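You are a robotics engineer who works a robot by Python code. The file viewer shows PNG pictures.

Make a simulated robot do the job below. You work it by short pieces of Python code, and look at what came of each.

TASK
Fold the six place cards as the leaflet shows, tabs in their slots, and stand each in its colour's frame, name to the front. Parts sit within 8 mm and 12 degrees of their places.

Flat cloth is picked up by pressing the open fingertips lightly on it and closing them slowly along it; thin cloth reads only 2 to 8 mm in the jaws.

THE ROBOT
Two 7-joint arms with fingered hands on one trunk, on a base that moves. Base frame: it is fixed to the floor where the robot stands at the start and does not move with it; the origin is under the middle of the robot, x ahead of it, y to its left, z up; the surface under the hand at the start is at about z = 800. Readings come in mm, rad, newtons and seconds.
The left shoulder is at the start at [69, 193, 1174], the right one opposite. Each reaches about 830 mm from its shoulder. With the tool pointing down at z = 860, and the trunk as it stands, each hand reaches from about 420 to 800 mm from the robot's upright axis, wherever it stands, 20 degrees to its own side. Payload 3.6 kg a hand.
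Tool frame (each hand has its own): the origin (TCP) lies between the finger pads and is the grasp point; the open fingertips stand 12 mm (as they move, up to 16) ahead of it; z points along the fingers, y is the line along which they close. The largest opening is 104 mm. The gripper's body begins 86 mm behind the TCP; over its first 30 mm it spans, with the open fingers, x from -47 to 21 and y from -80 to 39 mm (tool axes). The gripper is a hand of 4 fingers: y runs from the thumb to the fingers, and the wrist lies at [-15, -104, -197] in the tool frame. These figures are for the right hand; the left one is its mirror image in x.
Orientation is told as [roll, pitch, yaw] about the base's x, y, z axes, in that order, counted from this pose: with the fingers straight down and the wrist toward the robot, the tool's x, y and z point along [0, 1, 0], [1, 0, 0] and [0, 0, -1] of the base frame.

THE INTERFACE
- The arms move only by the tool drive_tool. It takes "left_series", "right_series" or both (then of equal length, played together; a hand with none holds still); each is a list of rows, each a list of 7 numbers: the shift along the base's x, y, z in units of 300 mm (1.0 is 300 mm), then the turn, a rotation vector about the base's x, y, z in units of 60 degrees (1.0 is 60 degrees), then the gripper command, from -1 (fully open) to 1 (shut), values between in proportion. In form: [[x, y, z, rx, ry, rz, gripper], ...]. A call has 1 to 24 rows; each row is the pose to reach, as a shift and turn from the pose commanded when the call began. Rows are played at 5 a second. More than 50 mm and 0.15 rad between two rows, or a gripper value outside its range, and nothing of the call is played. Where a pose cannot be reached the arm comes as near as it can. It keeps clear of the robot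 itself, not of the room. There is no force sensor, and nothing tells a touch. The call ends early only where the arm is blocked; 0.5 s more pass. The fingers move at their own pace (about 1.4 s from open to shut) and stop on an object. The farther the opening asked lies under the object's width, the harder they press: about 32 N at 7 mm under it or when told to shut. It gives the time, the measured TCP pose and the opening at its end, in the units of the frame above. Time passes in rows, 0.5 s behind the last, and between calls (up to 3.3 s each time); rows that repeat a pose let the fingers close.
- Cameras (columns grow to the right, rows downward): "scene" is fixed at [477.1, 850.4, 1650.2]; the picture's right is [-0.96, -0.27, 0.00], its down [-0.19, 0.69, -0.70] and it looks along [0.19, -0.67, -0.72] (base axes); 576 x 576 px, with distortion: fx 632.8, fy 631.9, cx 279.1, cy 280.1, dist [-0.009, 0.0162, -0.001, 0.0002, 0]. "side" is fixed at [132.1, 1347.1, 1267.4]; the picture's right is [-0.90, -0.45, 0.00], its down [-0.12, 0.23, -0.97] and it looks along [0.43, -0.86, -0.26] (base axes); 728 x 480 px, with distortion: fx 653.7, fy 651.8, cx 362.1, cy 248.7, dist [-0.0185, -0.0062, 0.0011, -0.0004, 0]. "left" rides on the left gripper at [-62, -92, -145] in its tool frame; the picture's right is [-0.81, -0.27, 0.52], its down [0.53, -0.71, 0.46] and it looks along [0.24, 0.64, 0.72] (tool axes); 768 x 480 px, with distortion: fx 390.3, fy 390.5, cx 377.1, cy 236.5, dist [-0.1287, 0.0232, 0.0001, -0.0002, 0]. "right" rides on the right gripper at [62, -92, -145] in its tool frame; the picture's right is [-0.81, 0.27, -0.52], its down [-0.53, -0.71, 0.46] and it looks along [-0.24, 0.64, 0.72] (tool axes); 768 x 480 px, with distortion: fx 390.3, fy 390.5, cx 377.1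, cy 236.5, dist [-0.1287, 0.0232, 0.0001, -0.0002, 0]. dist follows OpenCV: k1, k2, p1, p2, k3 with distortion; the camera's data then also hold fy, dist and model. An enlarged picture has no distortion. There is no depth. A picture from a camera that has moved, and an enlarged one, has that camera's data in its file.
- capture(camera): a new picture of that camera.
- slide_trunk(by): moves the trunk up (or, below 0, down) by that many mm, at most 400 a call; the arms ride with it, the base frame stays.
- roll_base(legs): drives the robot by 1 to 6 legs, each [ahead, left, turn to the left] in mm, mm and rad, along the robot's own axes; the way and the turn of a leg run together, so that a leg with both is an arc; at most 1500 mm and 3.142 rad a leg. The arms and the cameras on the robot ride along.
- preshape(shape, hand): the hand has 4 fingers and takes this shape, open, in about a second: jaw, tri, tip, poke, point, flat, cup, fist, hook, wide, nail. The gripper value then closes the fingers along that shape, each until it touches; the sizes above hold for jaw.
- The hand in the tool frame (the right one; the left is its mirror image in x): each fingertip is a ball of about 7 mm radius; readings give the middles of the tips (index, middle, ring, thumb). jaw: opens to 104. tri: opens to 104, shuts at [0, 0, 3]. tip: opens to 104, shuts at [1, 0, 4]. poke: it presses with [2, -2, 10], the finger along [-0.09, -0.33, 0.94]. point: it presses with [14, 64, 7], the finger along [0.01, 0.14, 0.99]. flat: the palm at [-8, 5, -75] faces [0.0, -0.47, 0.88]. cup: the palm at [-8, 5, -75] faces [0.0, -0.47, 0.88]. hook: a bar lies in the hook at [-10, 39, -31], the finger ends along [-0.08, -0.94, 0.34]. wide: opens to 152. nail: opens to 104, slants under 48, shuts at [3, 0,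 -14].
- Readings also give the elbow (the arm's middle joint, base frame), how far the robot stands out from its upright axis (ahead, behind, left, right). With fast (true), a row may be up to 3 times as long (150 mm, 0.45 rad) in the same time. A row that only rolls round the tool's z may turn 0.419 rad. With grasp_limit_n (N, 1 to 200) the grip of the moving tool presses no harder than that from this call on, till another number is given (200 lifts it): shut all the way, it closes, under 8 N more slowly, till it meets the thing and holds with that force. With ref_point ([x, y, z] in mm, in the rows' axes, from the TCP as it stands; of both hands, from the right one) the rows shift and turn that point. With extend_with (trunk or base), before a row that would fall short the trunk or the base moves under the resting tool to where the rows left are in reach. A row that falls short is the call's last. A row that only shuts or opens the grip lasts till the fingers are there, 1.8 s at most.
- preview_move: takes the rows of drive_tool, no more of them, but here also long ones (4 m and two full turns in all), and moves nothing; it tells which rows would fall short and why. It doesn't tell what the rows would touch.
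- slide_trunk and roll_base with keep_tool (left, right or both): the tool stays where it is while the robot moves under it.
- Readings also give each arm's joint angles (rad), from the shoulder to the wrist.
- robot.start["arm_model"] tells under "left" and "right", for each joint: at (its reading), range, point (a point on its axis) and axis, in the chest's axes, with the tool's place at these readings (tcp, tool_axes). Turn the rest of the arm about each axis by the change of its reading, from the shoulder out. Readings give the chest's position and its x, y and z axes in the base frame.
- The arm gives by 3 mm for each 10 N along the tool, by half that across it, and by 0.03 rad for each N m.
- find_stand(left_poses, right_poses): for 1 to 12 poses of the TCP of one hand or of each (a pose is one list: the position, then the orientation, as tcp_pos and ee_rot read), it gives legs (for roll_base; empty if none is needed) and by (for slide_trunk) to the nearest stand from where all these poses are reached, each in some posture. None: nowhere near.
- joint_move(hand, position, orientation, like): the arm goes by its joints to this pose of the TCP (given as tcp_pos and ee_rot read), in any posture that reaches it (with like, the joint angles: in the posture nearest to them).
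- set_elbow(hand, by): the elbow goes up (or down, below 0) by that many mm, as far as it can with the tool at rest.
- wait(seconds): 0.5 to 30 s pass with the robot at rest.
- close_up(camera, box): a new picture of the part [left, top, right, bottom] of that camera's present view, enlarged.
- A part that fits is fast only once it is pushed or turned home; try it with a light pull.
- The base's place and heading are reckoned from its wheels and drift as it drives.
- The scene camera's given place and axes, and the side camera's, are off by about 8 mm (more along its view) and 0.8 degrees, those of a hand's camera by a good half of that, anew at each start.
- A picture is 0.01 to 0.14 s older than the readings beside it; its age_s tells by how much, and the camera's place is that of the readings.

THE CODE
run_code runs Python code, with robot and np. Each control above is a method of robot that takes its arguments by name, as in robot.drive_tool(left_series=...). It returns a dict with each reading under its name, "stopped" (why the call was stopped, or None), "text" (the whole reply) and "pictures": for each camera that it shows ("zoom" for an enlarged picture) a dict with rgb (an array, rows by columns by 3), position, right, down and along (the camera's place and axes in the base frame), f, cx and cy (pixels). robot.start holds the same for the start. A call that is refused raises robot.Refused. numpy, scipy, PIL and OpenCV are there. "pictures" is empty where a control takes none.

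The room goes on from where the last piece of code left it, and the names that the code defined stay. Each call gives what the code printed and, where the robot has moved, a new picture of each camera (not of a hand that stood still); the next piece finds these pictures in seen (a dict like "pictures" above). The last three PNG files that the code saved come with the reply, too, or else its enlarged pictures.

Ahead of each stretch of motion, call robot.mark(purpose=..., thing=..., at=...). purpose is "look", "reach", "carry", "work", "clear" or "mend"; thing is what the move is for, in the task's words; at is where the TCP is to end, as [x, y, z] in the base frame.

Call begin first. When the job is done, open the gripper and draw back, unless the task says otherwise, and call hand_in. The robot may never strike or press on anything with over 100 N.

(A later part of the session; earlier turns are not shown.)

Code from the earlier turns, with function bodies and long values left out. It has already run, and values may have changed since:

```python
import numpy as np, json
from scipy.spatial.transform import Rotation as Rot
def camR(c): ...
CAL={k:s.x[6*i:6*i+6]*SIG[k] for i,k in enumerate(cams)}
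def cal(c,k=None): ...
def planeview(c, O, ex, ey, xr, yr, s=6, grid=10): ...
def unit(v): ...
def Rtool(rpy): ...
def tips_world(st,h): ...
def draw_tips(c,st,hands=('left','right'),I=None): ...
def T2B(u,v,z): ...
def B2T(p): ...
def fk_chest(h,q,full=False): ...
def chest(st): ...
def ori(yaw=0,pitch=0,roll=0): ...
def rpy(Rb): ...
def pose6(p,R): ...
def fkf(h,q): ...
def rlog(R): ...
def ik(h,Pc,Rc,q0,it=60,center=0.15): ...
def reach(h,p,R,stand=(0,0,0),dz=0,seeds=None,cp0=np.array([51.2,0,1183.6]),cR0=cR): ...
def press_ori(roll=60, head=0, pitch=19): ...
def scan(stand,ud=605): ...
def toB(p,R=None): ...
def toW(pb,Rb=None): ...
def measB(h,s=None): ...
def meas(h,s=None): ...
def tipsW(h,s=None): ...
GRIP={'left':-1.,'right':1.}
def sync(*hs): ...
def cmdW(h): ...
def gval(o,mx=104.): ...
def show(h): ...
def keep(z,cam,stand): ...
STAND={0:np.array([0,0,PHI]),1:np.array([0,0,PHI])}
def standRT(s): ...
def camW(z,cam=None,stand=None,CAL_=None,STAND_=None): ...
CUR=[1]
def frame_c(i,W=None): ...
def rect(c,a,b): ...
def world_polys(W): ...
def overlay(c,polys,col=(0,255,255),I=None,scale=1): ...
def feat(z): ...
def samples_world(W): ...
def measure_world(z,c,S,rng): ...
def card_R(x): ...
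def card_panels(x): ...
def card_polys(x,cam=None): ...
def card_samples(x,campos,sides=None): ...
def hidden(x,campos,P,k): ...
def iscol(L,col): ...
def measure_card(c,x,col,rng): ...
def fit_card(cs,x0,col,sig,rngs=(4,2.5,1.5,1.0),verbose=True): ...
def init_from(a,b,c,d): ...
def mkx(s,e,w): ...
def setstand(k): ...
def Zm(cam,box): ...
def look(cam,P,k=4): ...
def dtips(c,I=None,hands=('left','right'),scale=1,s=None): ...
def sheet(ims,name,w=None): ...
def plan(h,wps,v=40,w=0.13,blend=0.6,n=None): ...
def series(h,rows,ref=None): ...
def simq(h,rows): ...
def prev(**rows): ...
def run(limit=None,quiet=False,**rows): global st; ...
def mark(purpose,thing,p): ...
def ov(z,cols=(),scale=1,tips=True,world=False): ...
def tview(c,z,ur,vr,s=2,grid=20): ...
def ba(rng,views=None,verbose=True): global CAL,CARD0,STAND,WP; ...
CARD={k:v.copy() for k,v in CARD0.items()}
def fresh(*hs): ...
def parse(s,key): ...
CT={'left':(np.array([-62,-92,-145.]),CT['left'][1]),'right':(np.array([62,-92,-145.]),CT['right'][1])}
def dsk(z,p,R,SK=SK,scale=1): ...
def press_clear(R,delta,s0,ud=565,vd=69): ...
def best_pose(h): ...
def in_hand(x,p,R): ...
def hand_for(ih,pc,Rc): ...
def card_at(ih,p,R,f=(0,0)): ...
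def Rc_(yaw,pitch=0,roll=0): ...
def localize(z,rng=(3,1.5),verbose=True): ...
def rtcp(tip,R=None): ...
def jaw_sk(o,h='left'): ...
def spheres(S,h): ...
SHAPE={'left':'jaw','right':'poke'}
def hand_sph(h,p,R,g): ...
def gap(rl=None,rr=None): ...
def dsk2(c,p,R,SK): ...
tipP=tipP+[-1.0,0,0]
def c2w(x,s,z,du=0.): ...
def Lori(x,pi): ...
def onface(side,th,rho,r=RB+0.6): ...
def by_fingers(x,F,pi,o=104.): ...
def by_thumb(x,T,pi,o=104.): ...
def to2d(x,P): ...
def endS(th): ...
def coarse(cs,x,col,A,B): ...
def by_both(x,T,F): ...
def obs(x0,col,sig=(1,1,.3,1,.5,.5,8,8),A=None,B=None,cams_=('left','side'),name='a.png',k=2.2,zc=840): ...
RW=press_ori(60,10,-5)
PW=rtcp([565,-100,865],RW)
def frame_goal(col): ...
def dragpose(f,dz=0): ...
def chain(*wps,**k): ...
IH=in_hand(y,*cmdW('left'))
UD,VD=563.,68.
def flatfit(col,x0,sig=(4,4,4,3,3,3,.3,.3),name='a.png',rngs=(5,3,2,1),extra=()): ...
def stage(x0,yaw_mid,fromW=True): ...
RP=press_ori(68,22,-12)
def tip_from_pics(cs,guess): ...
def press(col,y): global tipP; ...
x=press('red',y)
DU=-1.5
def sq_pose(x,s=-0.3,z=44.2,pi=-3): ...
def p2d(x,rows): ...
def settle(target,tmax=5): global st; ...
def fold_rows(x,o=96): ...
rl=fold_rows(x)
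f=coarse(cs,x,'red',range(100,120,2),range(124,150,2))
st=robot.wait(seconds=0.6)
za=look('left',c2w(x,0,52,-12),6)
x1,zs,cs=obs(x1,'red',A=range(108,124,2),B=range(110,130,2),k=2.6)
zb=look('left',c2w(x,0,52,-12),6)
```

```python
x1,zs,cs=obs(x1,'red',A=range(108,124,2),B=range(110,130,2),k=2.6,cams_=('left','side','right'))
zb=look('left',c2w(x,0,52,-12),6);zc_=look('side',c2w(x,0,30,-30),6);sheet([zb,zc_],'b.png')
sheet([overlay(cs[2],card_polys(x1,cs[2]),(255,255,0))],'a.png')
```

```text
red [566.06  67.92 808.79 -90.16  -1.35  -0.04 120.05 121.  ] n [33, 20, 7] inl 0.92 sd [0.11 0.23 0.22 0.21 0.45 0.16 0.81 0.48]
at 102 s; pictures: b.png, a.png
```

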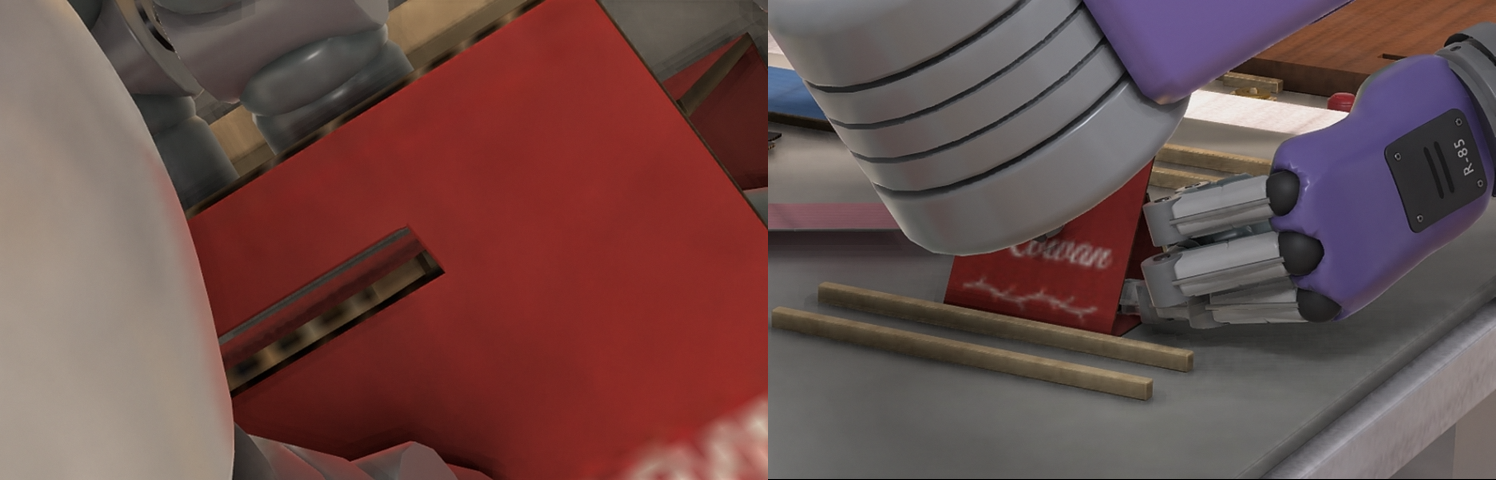

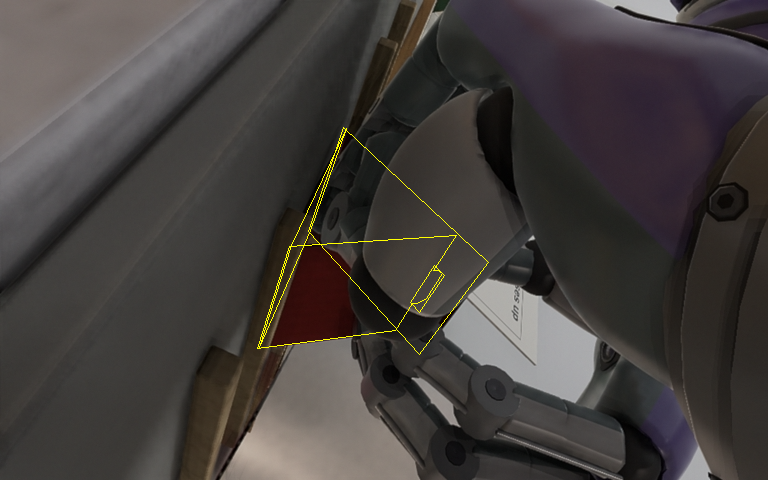

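```python
def take_to_frame(col,x,mid=None):
    global IH
    p,R=sq_pose(x,2.0)
    mark('reach',col+' place card (folded)',p)
    run(left=[(p,R,gval(12))],quiet=True);print(st['left_fingertips'])
    if st['left_opening']>18: settle(16)
    IH=in_hand(np.r_[x[0],x[1]+0.5,808.6,x[3]+1.5,0,0],p,R)
    pf,Rf=hand_for(IH,frame_goal(col),Rc_(0))
    rr=plan('right',[(rtcp(tipP+[-1,0,7]),RP,None,4),(rtcp(tipP+[-22,-2,12]),RP,None,12),(rtcp(tipP+[-26,-40,30]),RP,None,25),(rtcp(tipP+[-10,-110,48]),RW,None),(PW,RW,None)],v=30)
    m=mid if mid is not None else [pf[0]-45,pf[1]-75,912]
    rl=[(p,R,GRIP['left'])]*6+plan('left',[(p+[0,0,25],None,None,12),(p+[8,40,50],ori(-80,-3),None,30),(m,ori(-12,-3),None),(pf+[-3,-3,30],Rf,None,35),(pf+[0,0,11],Rf,None,14)],v=42,w=0.12)
    print(min(gap(rl,rr)),simq('left',rl))
    mark('carry',col+' place card',pf)
    run(left=rl,right=rr);fresh()
    return obs(card_at(IH,*cmdW('left'),f=(120.3,121)),col,sig=(4,4,3,3,3,3,.7,.7),k=1.6,zc=850,cams_=('left','side'))[0]
x1=take_to_frame('red',np.r_[x1[:2],808.6,x1[3],0,0,120,121])
```

```text
[[-6.5, 14.6, 3.8], [10.7, 15.8, 3.9], [28.4, 12.6, 1.1], [-0.5, -16.2, 2.7]]
26 sim left: err 0.0 margin (np.float64(0.47), 4) q [ 1.3   1.17 -0.79  1.24  1.34 -0.96 -0.08] elbow [ 325.  560. 1093.]
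left tcp [702.1 582.6 875.8] dev [-3.  -0.2 -0.2] [ 0.29  0.03 -0.23] open 15.7 q [1.246, 1.169, -0.71, 1.255, 1.314, -0.977, -0.089]
right tcp [ 564.9 -104.3  868.3] dev [ 1.2 -3.6 -0.5] [ 0.08  0.11 -0.21] open 0.1 q [0.417, 1.405, -0.623, 2.306, 0.068, -0.122, -0.347]
red [703.11 583.87 831.29   0.75   3.07  -1.04 117.48 122.51] n [36, 46] inl 0.79 sd [0.17 0.1  0.37 0.16 0.78 0.16 0.74 0.36]
at 109 s; pictures: scene, right, left, side, a.png
```

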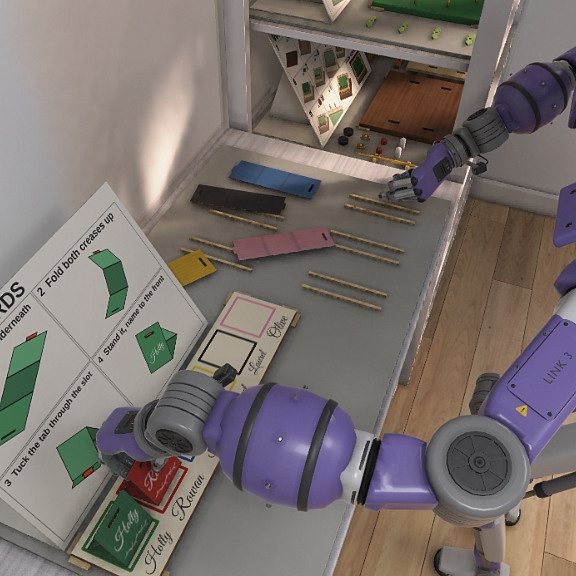

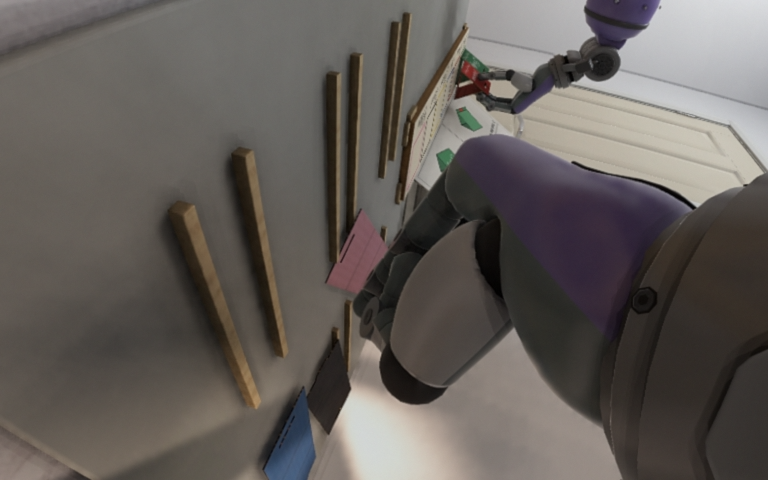

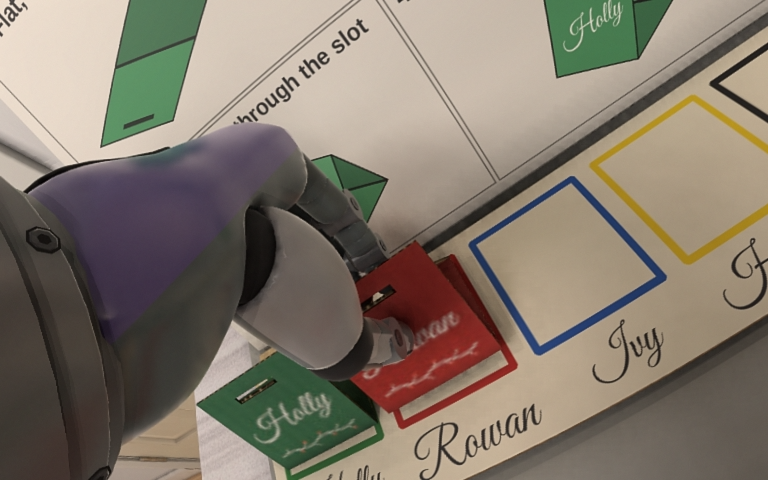

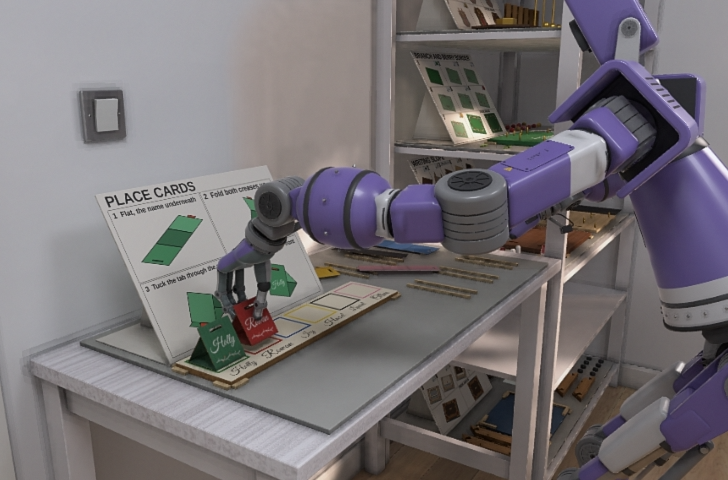

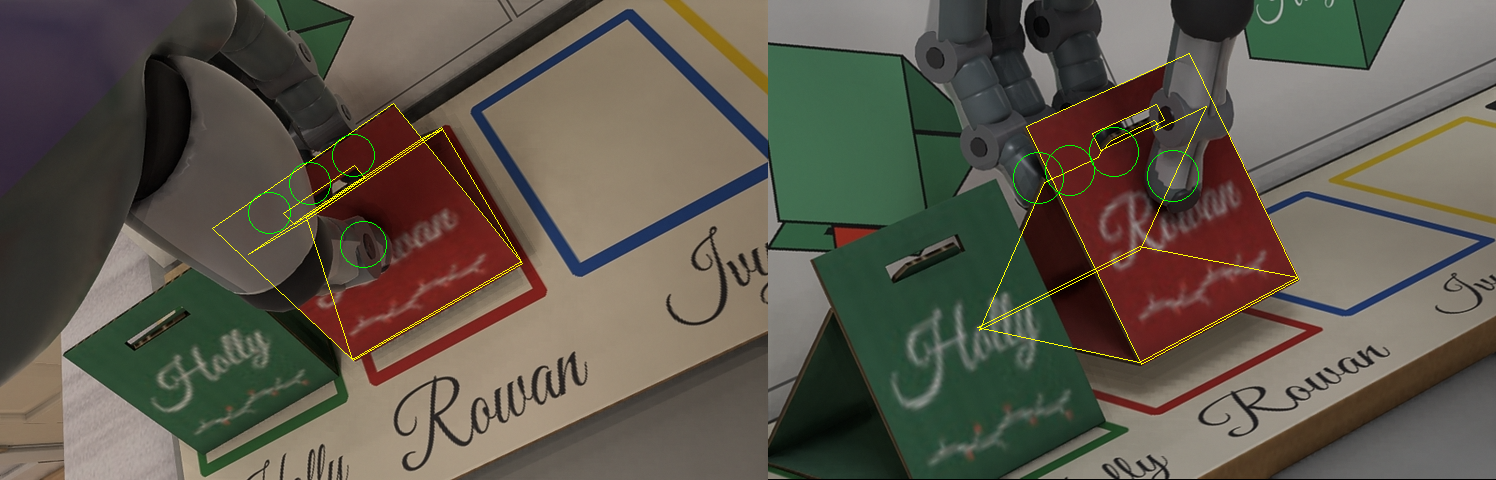

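```python
def set_down(col,x1):
    p,R=cmdW('left');x1=x1.copy();x1[4]=np.clip(x1[4]-(120.3-x1[6]+x1[7]-121)/2,-3,3)
    ih=in_hand(x1,p,R);pf,Rf=hand_for(ih,frame_goal(col)+[0,0,-0.4],Rc_(0))
    mark('carry',col+' place card',pf)
    run(left=plan('left',[(pf+[0,0,4],Rf,None,8),(pf,Rf,None,4)]))
    mark('clear',col+' place card',pf+[0,0,52])
    run(left=[(pf,Rf,gval(46))],quiet=True)
    if st['left_opening']<40: 
        globals()['st']=robot.wait(seconds=0.5)
    print(st['left_opening']);return pf,Rf
def check_frame(col,name='b.png'):
    zs=[look('side',frame_goal(col)+[0,0,25],5),look('scene',frame_goal(col)+[0,0,25],5)]
    CARD[col]=fit_card([camW(z) for z in zs],np.r_[frame_goal(col),0,0,0,120,121],col,(4,4,.5,3,.5,.5,2,2))
    print(col,'off by',(CARD[col][:3]-frame_goal(col)).round(1));sheet([ov(zs[0],[col],tips=False),zs[1]],name)
zo=[look('scene',[780,20,812],3),look('side',[780,20,812],3.5)]
for k in('pink','black','blue','yellow'):
    y=fit_card([camW(z) for z in zo],CARD[k],k,(3,3,.3,2,.2,.2,.1,.1),verbose=False);print(k,(y-CARD[k])[:4].round(1))
pf,Rf=set_down('red',x1)
x=CARD['pink'];a,b,n=card_R(x).T
pp=x[:3]+26*a+4*unit([b[0],b[1],0]);pp[2]=822.5;Rp=ori(x[3]-90,-2.7)
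rows=plan('left',[(pf+[-3,0,54],Rf,None,22),([665,470,930],ori(-10),gval(70)),(pp+[-15,50,70],ori(-48),gval(85)),(pp+[0,0,40],Rp,None,25),(pp+[0,0,24],Rp,None,14)],v=42)
print(min(gap(rows)));prev(left=rows)
r2=rows+plan('left',[(pp,Rp,None)])[-1:]+[(pp*(1-f)+np.array([563,42,825])*f+[0,0,40*np.sin(np.pi*f)],ori(-54-126*f),0) for f in np.linspace(0,1,14)]
print(simq('left',r2),gap(r2[-14:]))
```

```text
pink [ 0.1 -0.3 -0.2 -0.1]
black [ 0.2 -0.1 -0.1 -0.2]
blue [ 0.5 -0.3 -0.1  0. ]
yellow [-0.4 -0.1  0.1  0.3]
left tcp [702.  582.8 865.7] dev [-1.9  0.3  0.6] [ 0.19  0.15 -0.08] open 15.8 q [1.239, 1.182, -0.761, 1.265, 1.321, -0.915, -0.086]
44.3
190
sim left: err 0.0 margin (np.float64(0.68), 4) q [ 1.52  0.32 -1.08  1.28  1.09 -1.09 -0.15] elbow [ 479.  352. 1031.]
19 rows: every row is in reach | left fingertips at the last pose, as now bent (base frame): [[755.0, -30.0, 840.0], [769.0, -21.0, 841.0], [783.0, -13.0, 845.0], [729.0, 26.0, 844.0]]
sim left: err 0.0 margin (np.float64(0.21), 6) q [ 1.67  0.03 -1.45  1.09  1.75 -1.8  -2.05] elbow [ 501.  261. 1059.] [184, 193, 176, 159, 143, 128, 115, 101, 88, 76, 63, 57, 55, 56]
at 112 s; pictures: scene, left, side, 504_zoom.png, 505_zoom.png
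```

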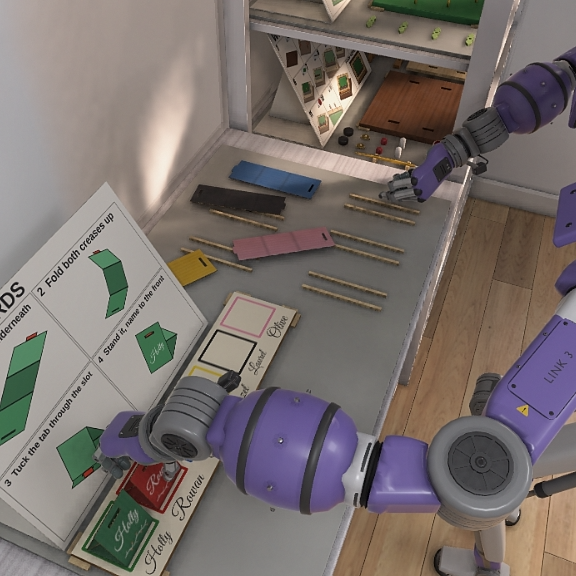

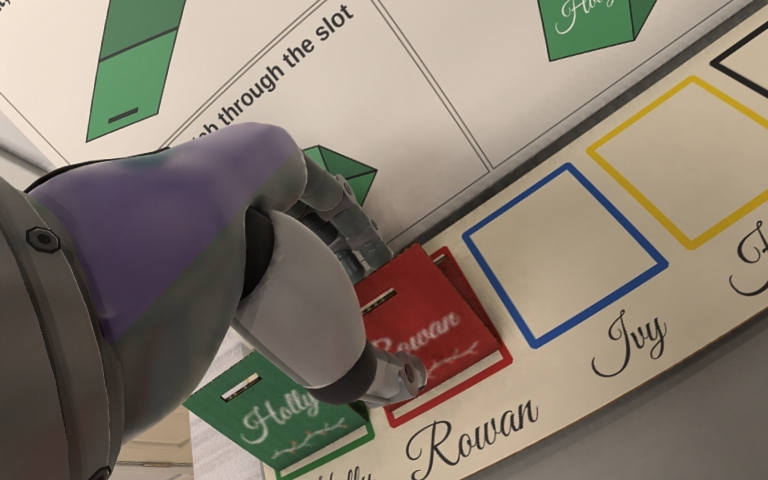

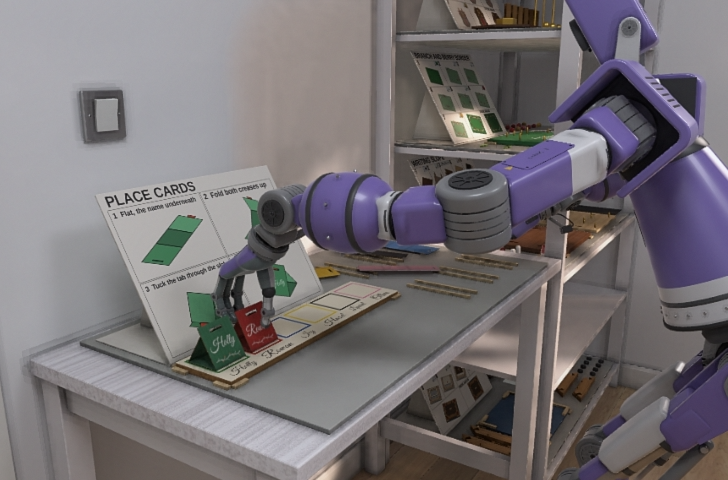

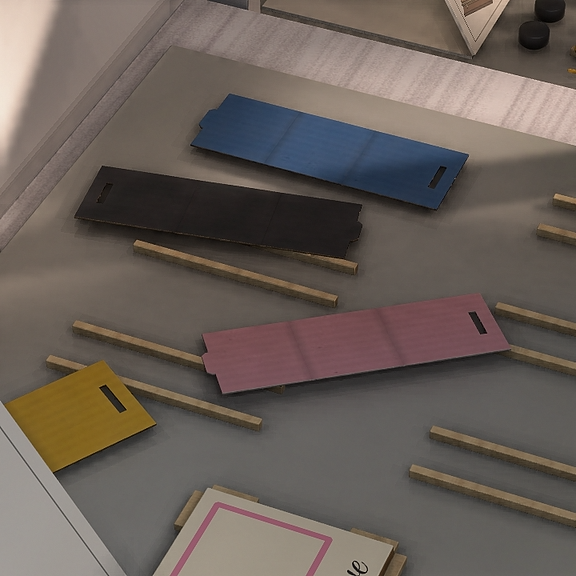

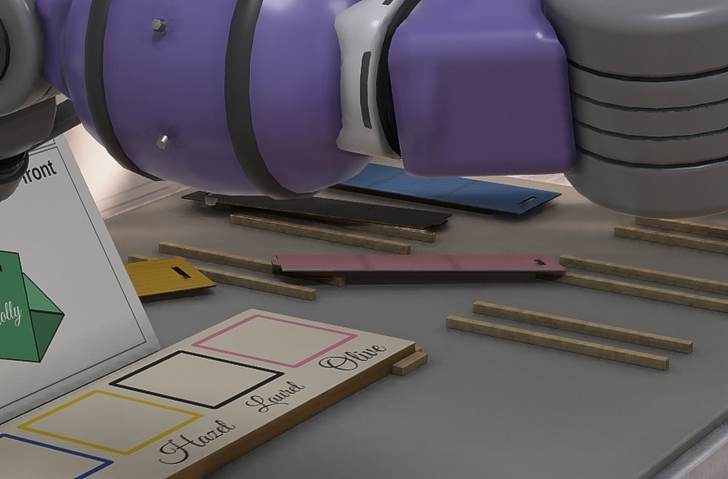

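```python
mark('reach','pink place card',pp)
run(left=rows);fresh()
check_frame('red')
zs=[look('left',pp,1.0),look('right',CARD['pink'][:3],2.0),look('side',pp,5)];cs=[localize(zs[0]),localize(zs[1]),camW(zs[2])]
y=fit_card(cs,CARD['pink'],'pink',(3,3,1,2,1,1,.1,.1));print(y-CARD['pink'])
def hand_true(c,h):
    c0=dict(c);Rc=camR(c).T;Rk=Rot.from_rotvec(CAL[h][3:]).as_matrix()
    Rn=Rc@Rk.T;pos=c['position']-Rn@CAL[h][:3];R=Rn@CT[h][1].T;return pos-R@CT[h][0],R
pt,Rt=hand_true(cs[0],'left');print('true-cmd',pt-cmdW('left')[0],np.degrees(rlog(Rt@cmdW('left')[1].T)))
sheet([dtips(c,overlay(c,card_polys(y,c),(255,255,0))) for c in cs[:2]],'a.png')
```

```text
left tcp [738.6  77.7 845.9] dev [-3.3  0.  -0.6] [ 0.05 -0.18  0.22] open 86.7 q [1.503, 0.318, -1.063, 1.299, 1.056, -1.103, -0.143]
red [703.65 584.09 820.53   0.74  -0.08  -0.04 117.92 122.05] n [52, 59] inl 0.94 sd [0.18 0.11 0.2  0.11 0.32 0.12 0.38 0.25]
red off by [ 1.  -0.3 -0.3]
localize left 58 [1.5 0.3 0.6] [ 0.02 -0.03  0.14]
localize right 107 [ 0.6 -0.7 -0.5] [-0.09  0.08  0.02]
pink [722.87  58.85 815.52  36.35  -0.98   7.62   0.    -0.04] n [70, 72, 81] inl 0.96 sd [0.09 0.09 0.07 0.08 0.07 0.09 0.09 0.12]
[-0.43 -0.19  0.01 -0.03  0.22  0.02  0.   -0.04]
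true-cmd [-0.52 -0.82  0.5 ] [ 0.02 -0.47  0.06]
at 116 s; pictures: scene, left, side, b.png, a.png
```

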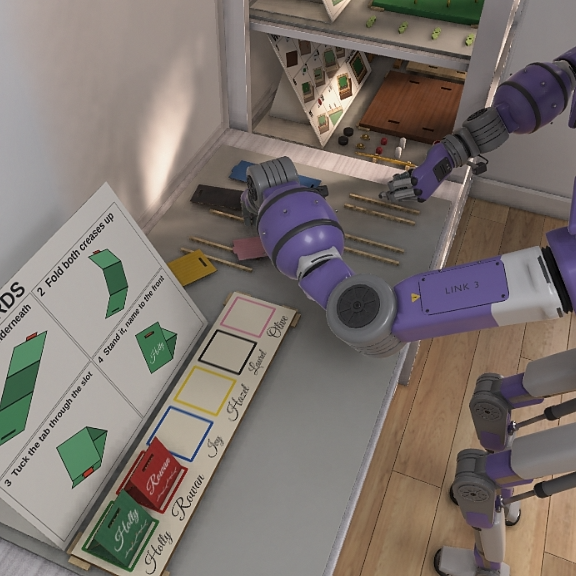

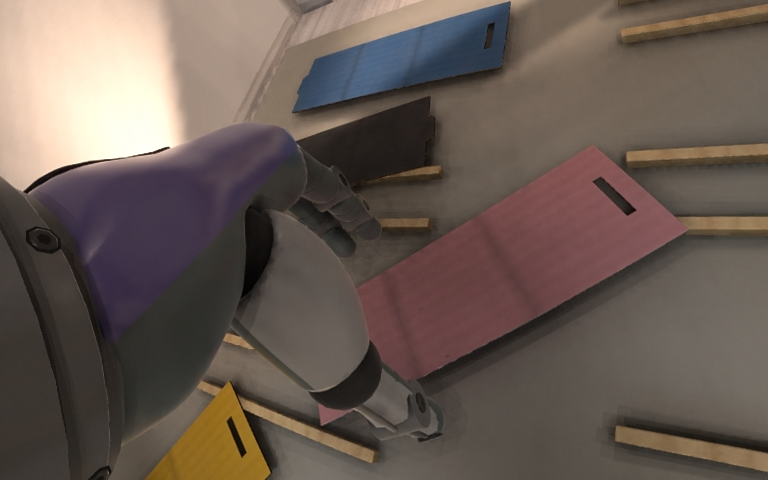

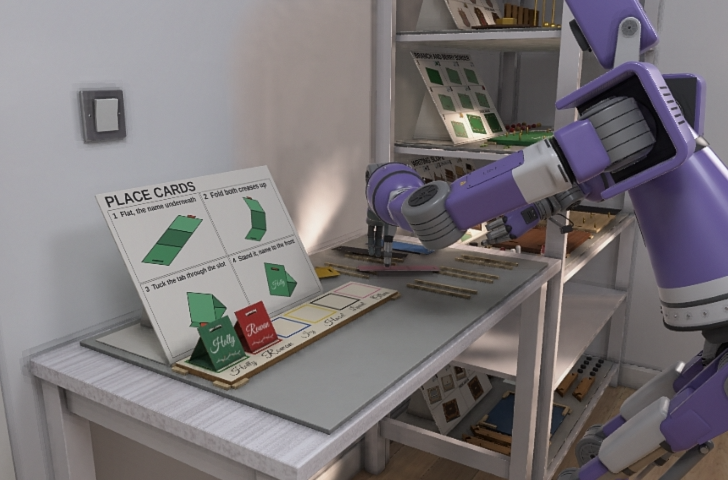

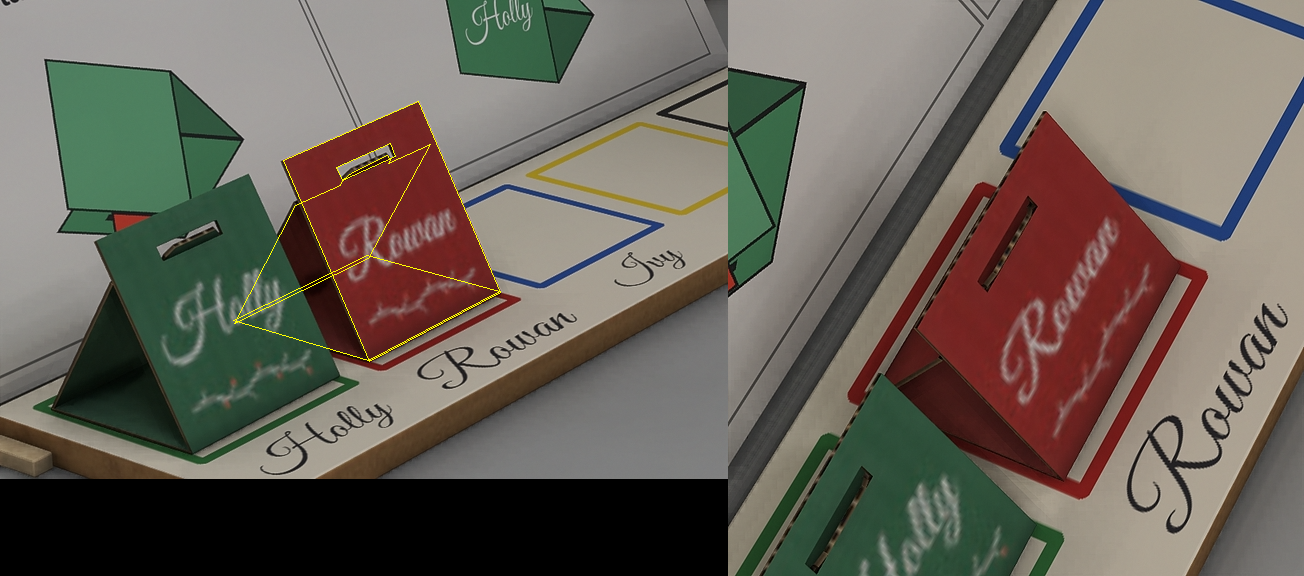

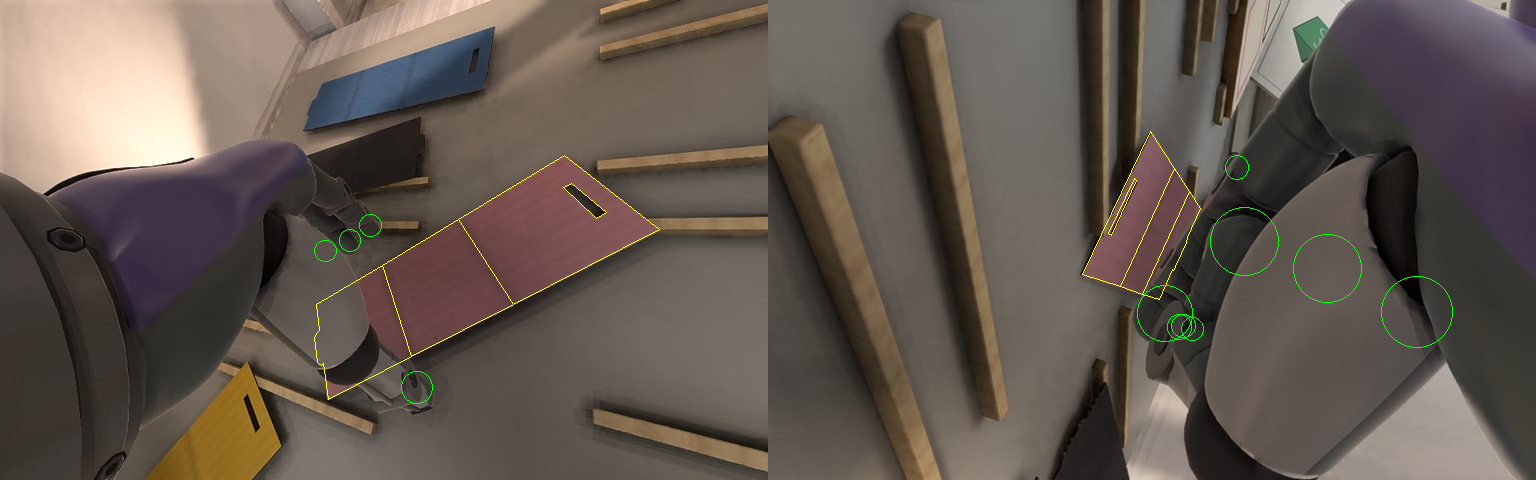

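```python
import inspect
print(STAND,CUR,SHAPE,GRIP,DU,UD,PW,RW,RP)
print({k:v for k,v in st.items() if k not in('pictures','text')})
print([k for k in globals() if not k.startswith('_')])
from PIL import Image
for c in ['scene','side','left']:
    z=robot.capture(camera=c)['pictures'][c]
    Image.fromarray(z['rgb']).save(c+'.png')
```

```text
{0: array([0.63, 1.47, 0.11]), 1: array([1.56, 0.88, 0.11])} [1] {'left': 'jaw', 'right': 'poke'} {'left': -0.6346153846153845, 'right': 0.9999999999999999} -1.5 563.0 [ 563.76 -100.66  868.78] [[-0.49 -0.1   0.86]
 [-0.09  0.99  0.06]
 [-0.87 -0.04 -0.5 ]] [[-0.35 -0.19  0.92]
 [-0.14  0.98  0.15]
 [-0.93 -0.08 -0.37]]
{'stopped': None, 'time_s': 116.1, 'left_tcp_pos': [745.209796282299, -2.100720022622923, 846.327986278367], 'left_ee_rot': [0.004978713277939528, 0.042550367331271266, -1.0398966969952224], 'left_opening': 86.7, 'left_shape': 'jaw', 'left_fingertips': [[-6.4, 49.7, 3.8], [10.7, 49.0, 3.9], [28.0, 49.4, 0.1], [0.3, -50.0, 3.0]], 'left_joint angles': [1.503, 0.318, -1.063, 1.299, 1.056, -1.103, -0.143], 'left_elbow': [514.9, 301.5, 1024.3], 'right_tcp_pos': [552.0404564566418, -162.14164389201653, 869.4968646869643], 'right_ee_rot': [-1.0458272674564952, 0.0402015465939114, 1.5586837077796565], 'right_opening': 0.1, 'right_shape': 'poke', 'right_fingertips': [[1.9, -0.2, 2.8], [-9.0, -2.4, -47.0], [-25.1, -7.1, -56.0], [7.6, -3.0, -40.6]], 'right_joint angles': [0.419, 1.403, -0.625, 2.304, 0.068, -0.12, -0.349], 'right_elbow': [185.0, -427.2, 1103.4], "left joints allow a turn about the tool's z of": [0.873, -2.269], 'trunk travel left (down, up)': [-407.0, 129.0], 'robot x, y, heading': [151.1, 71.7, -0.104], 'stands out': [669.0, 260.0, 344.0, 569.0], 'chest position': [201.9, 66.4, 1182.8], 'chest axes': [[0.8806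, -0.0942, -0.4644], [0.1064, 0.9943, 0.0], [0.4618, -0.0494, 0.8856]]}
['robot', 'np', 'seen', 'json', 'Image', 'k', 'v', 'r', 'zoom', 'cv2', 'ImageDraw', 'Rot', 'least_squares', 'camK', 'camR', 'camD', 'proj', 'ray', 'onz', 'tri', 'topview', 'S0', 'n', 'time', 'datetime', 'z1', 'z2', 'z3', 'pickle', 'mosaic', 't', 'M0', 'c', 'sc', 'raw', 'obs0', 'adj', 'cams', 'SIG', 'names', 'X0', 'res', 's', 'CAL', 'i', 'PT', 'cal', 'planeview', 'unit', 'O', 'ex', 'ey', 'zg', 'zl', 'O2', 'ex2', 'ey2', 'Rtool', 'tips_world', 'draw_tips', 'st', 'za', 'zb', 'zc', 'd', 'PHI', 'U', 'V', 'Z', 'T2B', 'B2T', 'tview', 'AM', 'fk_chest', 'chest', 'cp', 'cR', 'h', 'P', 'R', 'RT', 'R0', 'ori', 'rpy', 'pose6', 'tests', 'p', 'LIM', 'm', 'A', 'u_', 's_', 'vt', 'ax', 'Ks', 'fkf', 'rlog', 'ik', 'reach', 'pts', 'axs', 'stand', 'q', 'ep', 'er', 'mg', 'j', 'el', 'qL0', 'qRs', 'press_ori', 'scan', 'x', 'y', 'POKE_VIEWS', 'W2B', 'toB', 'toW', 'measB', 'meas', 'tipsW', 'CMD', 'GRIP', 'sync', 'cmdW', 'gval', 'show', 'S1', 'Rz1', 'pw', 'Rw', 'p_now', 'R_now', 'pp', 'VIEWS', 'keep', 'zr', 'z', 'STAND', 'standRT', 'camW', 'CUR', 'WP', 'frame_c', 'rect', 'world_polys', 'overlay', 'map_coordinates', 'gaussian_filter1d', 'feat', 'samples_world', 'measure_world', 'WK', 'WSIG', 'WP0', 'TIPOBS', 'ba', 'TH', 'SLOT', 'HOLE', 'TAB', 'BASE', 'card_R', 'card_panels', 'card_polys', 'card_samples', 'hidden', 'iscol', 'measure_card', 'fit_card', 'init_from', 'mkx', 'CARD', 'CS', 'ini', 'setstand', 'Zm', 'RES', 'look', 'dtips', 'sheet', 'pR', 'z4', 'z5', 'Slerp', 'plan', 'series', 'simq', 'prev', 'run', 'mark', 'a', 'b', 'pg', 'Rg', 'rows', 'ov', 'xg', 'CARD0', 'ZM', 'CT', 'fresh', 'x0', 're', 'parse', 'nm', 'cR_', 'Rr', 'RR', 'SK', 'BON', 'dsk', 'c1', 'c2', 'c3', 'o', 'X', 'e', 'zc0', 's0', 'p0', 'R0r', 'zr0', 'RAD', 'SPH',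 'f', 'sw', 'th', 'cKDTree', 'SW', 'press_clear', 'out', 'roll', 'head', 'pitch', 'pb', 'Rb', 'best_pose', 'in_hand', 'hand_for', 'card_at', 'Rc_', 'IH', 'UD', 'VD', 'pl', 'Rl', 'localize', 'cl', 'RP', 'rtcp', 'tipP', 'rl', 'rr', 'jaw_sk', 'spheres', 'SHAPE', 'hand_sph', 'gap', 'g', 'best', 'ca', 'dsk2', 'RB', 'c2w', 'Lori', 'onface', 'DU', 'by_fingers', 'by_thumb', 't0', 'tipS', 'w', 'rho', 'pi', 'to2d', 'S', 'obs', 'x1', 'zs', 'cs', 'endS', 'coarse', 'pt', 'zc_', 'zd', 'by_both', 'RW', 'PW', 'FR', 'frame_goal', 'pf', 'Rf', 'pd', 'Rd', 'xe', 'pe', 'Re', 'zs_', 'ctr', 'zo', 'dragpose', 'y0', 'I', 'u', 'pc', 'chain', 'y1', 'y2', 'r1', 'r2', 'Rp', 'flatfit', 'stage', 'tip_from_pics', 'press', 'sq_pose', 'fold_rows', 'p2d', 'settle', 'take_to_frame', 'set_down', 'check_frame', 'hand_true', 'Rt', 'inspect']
at 116 s; pictures: scene.png, side.png, left.png
```

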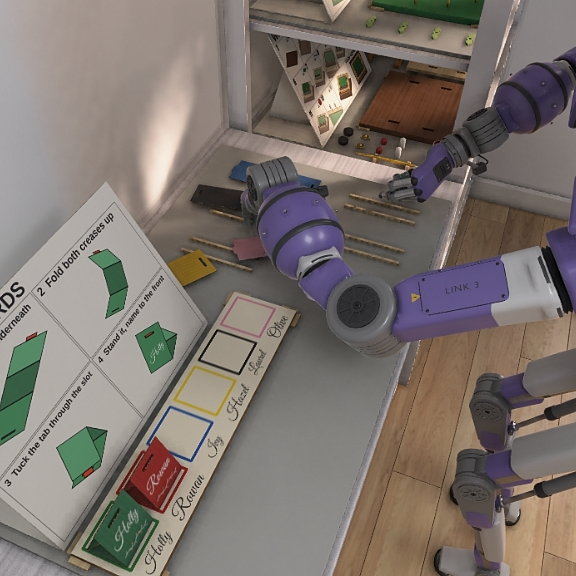

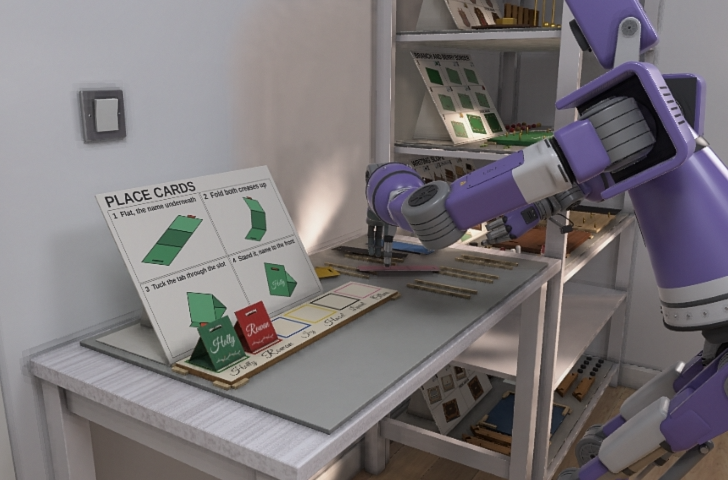

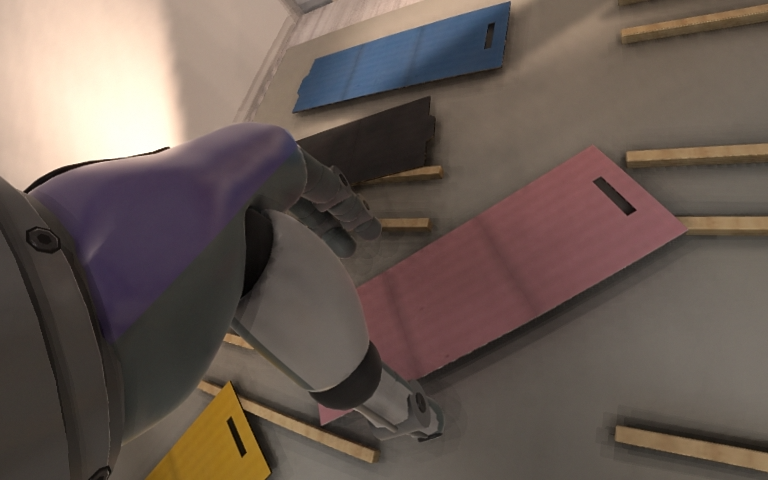

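```python
mark('reach','pink place card',pp)
run(left=plan('left',[(pp+[0,0,7],Rp,gval(84),12),(pp,Rp,gval(84),4)]))
run(left=[(pp,Rp,gval(42))],limit=5)
print(st['left_fingertips'])
fresh()
z=look('left',pp+[0,0,-5],2.0);z2=look('side',pp,6)
sheet([ov(z,['pink']),ov(z2,['pink'])],'a.png')
```

```text
left tcp [740.6  78.6 822.3] dev [-1.3  1.  -0.2] [-0.07 -0.4   0.1 ] open 83.4 q [1.471, 0.305, -1.068, 1.257, 1.045, -1.056, -0.176]
left tcp [740.8  78.7 822.4] dev [-1.1  1.  -0.1] [ 0.04 -0.26  0.33] open 48.7 q [1.471, 0.305, -1.068, 1.253, 1.045, -1.056, -0.176]
[[-5.9, 29.9, 4.1], [10.6, 33.0, 3.2], [27.7, 28.7, 0.8], [0.4, -30.6, 2.6]]
at 119 s; pictures: scene, left, side, a.png
```

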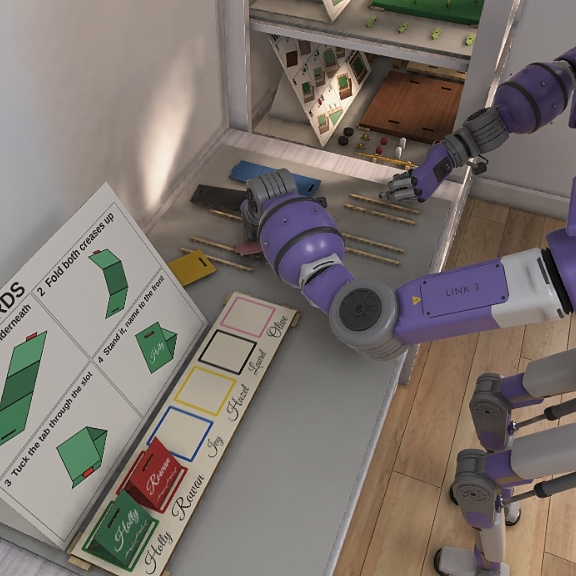

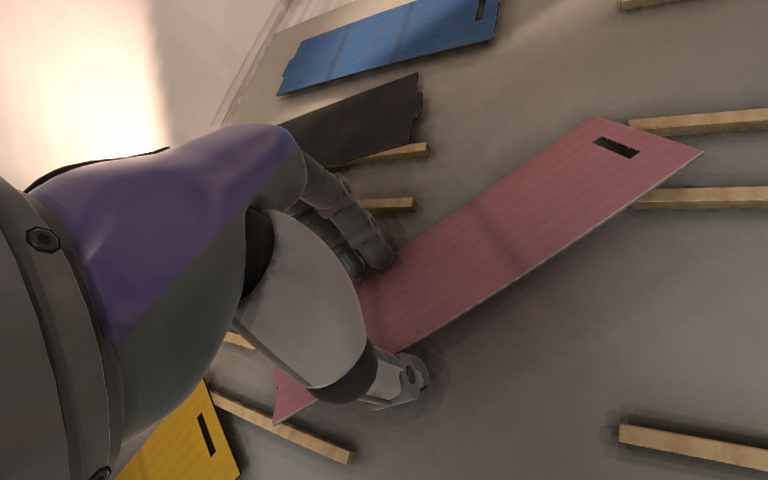

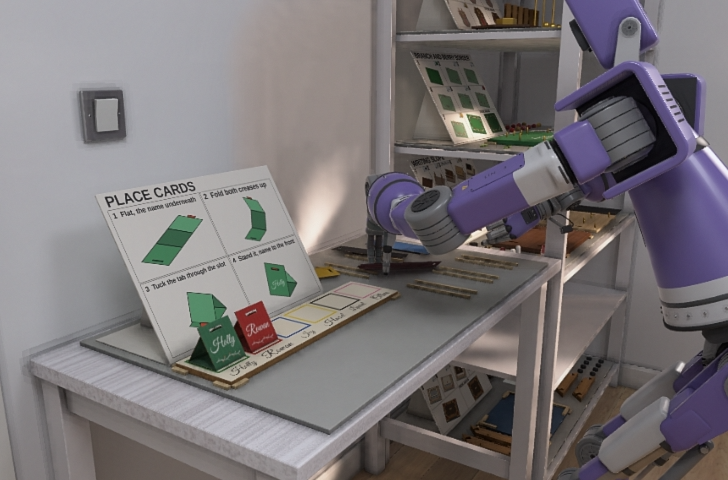

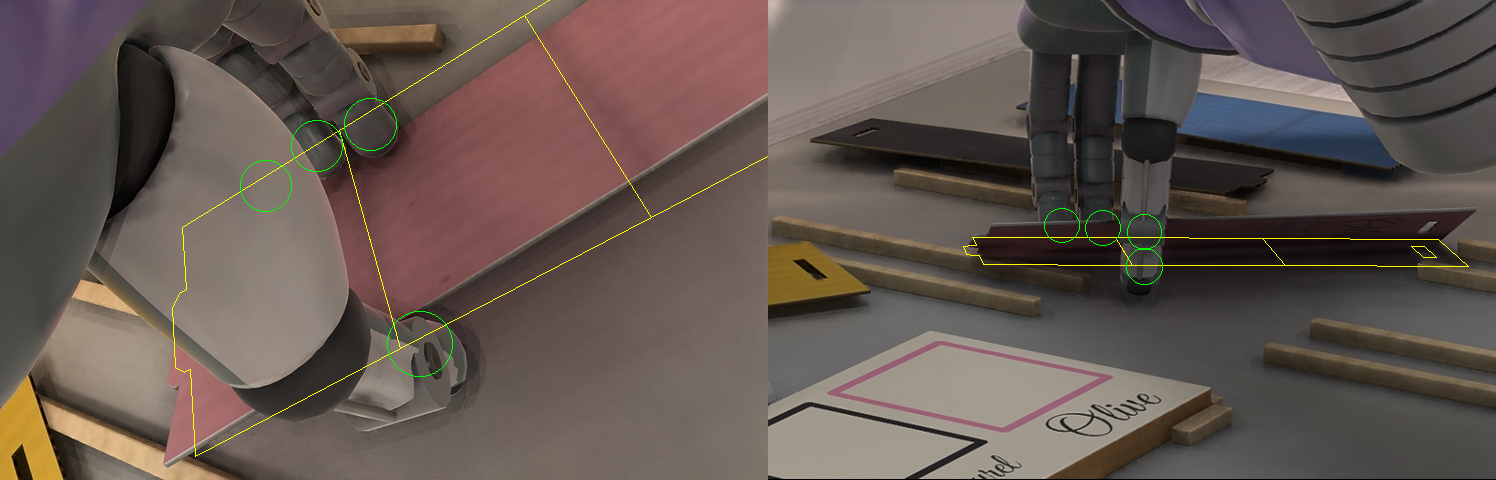

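```python
z=look('left',pp+[0,0,-5],1.0);cl=localize(z)
zs=[look('side',pp+[-20,-15,0],5),look('scene',pp,5),look('right',pp+[-20,-15,0],2.5)]
cs=[cl]+[camW(q) for q in zs]
best=None
for ro in (15,22,28,35):
    for zc in (820,825):
        xx=fit_card([cl],np.r_[721,60,zc,37,2,ro,0,0],'pink',(5,5,6,4,4,8,1,1),rngs=(8,5,3,2,1))
sheet([dtips(c,overlay(c,card_polys(xx,c),(255,255,0))) for c in cs[:2]],'a.png',1600)
sheet([zs[0],zs[2]],'b.png',1600)
```

```text
localize left 47 [ 1.4 -0.1  1.4] [-0.01 -0.07  0.03]
pink [719.88  60.12 824.07  39.42  -0.85  26.26   1.78   0.17] n [73] inl 0.9 sd [0.32 0.55 0.6  0.28 0.57 0.26 0.58 0.77]
pink [719.85  60.19 824.14  39.41  -0.89  26.23   1.83   0.07] n [73] inl 0.92 sd [0.32 0.54 0.6  0.28 0.53 0.24 0.54 0.74]
pink [719.86  60.13 824.08  39.4   -0.91  26.22   1.86   0.1 ] n [73] inl 0.9 sd [0.32 0.55 0.6  0.28 0.55 0.25 0.55 0.75]
pink [719.81  60.   824.    39.47  -1.01  26.17   1.85   0.08] n [72] inl 0.89 sd [0.33 0.58 0.63 0.28 0.57 0.26 0.56 0.75]
pink [719.86  60.14 824.09  39.4   -0.9   26.23   1.86   0.09] n [73] inl 0.9 sd [0.32 0.55 0.6  0.28 0.56 0.25 0.55 0.75]
pink [719.82  60.04 824.    39.43  -0.97  26.19   1.87   0.08] n [72] inl 0.9 sd [0.33 0.58 0.63 0.28 0.56 0.26 0.55 0.75]
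pink [719.18  65.5  822.13  35.93   6.29  36.17   2.22   1.59] n [46] inl 0.72 sd [0.51 0.98 1.21 0.53 0.8  0.54 0.72 1.42]
pink [719.88  60.19 824.14  39.43  -0.83  26.27   1.75   0.13] n [73] inl 0.9 sd [0.32 0.53 0.59 0.28 0.56 0.25 0.58 0.76]
at 119 s; pictures: a.png, b.png
```

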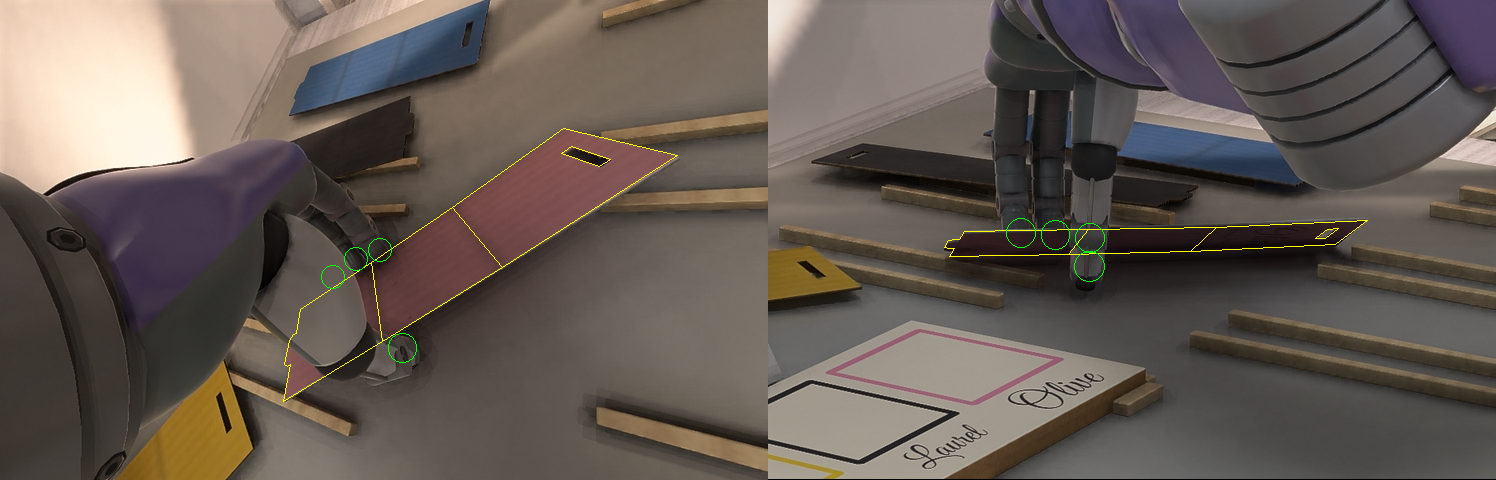

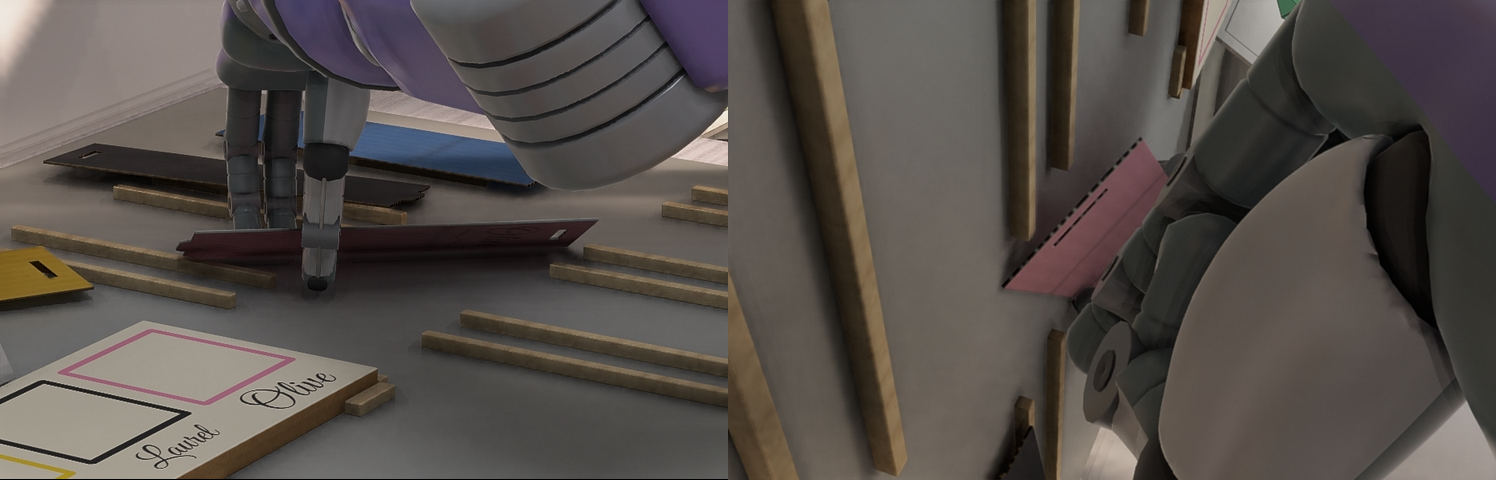

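```python
xx=fit_card([cl,cs[1]],np.r_[719.9,60.1,824,39.4,-.9,26,0,0],'pink',(5,5,6,4,4,8,1,1),rngs=(3,2,1))
ph,Rh=hand_true(cl,'left');print(ph,cmdW('left')[0])
Rk=card_R(xx)
for s in (0,20,37,54):
    print(s,[(Rh.T@(xx[:3]+Rk@[s,b,0]-ph)).round(1) for b in(-34,34)])
sheet([look('left',xx[:3]+Rk@[25,-34,0],5),look('left',xx[:3]+Rk@[25,34,0],5)],'a.png')
sheet([look('right',xx[:3]+Rk@[25,-34,0],6),look('side',xx[:3]+Rk@[25,0,0],6)],'b.png')
```

```text
pink [719.75  60.34 826.06  38.51   0.27  24.83  -0.32  -0.41] n [66, 78] inl 0.75 sd [0.14 0.16 0.13 0.26 0.25 0.13 0.37 0.52]
[742.68  77.03 823.77] [741.85  77.67 822.5 ]
0 [array([-27.4,  31.1,  10.6]), array([-29.3, -31.7, -15.5])]
20 [array([-7.4, 30.4, 10.9]), array([ -9.3, -32.4, -15.3])]
37 [array([ 9.6, 29.8, 11. ]), array([  7.7, -33. , -15.1])]
54 [array([26.6, 29.2, 11.2]), array([ 24.7, -33.6, -14.9])]
at 119 s; pictures: a.png, b.png
```

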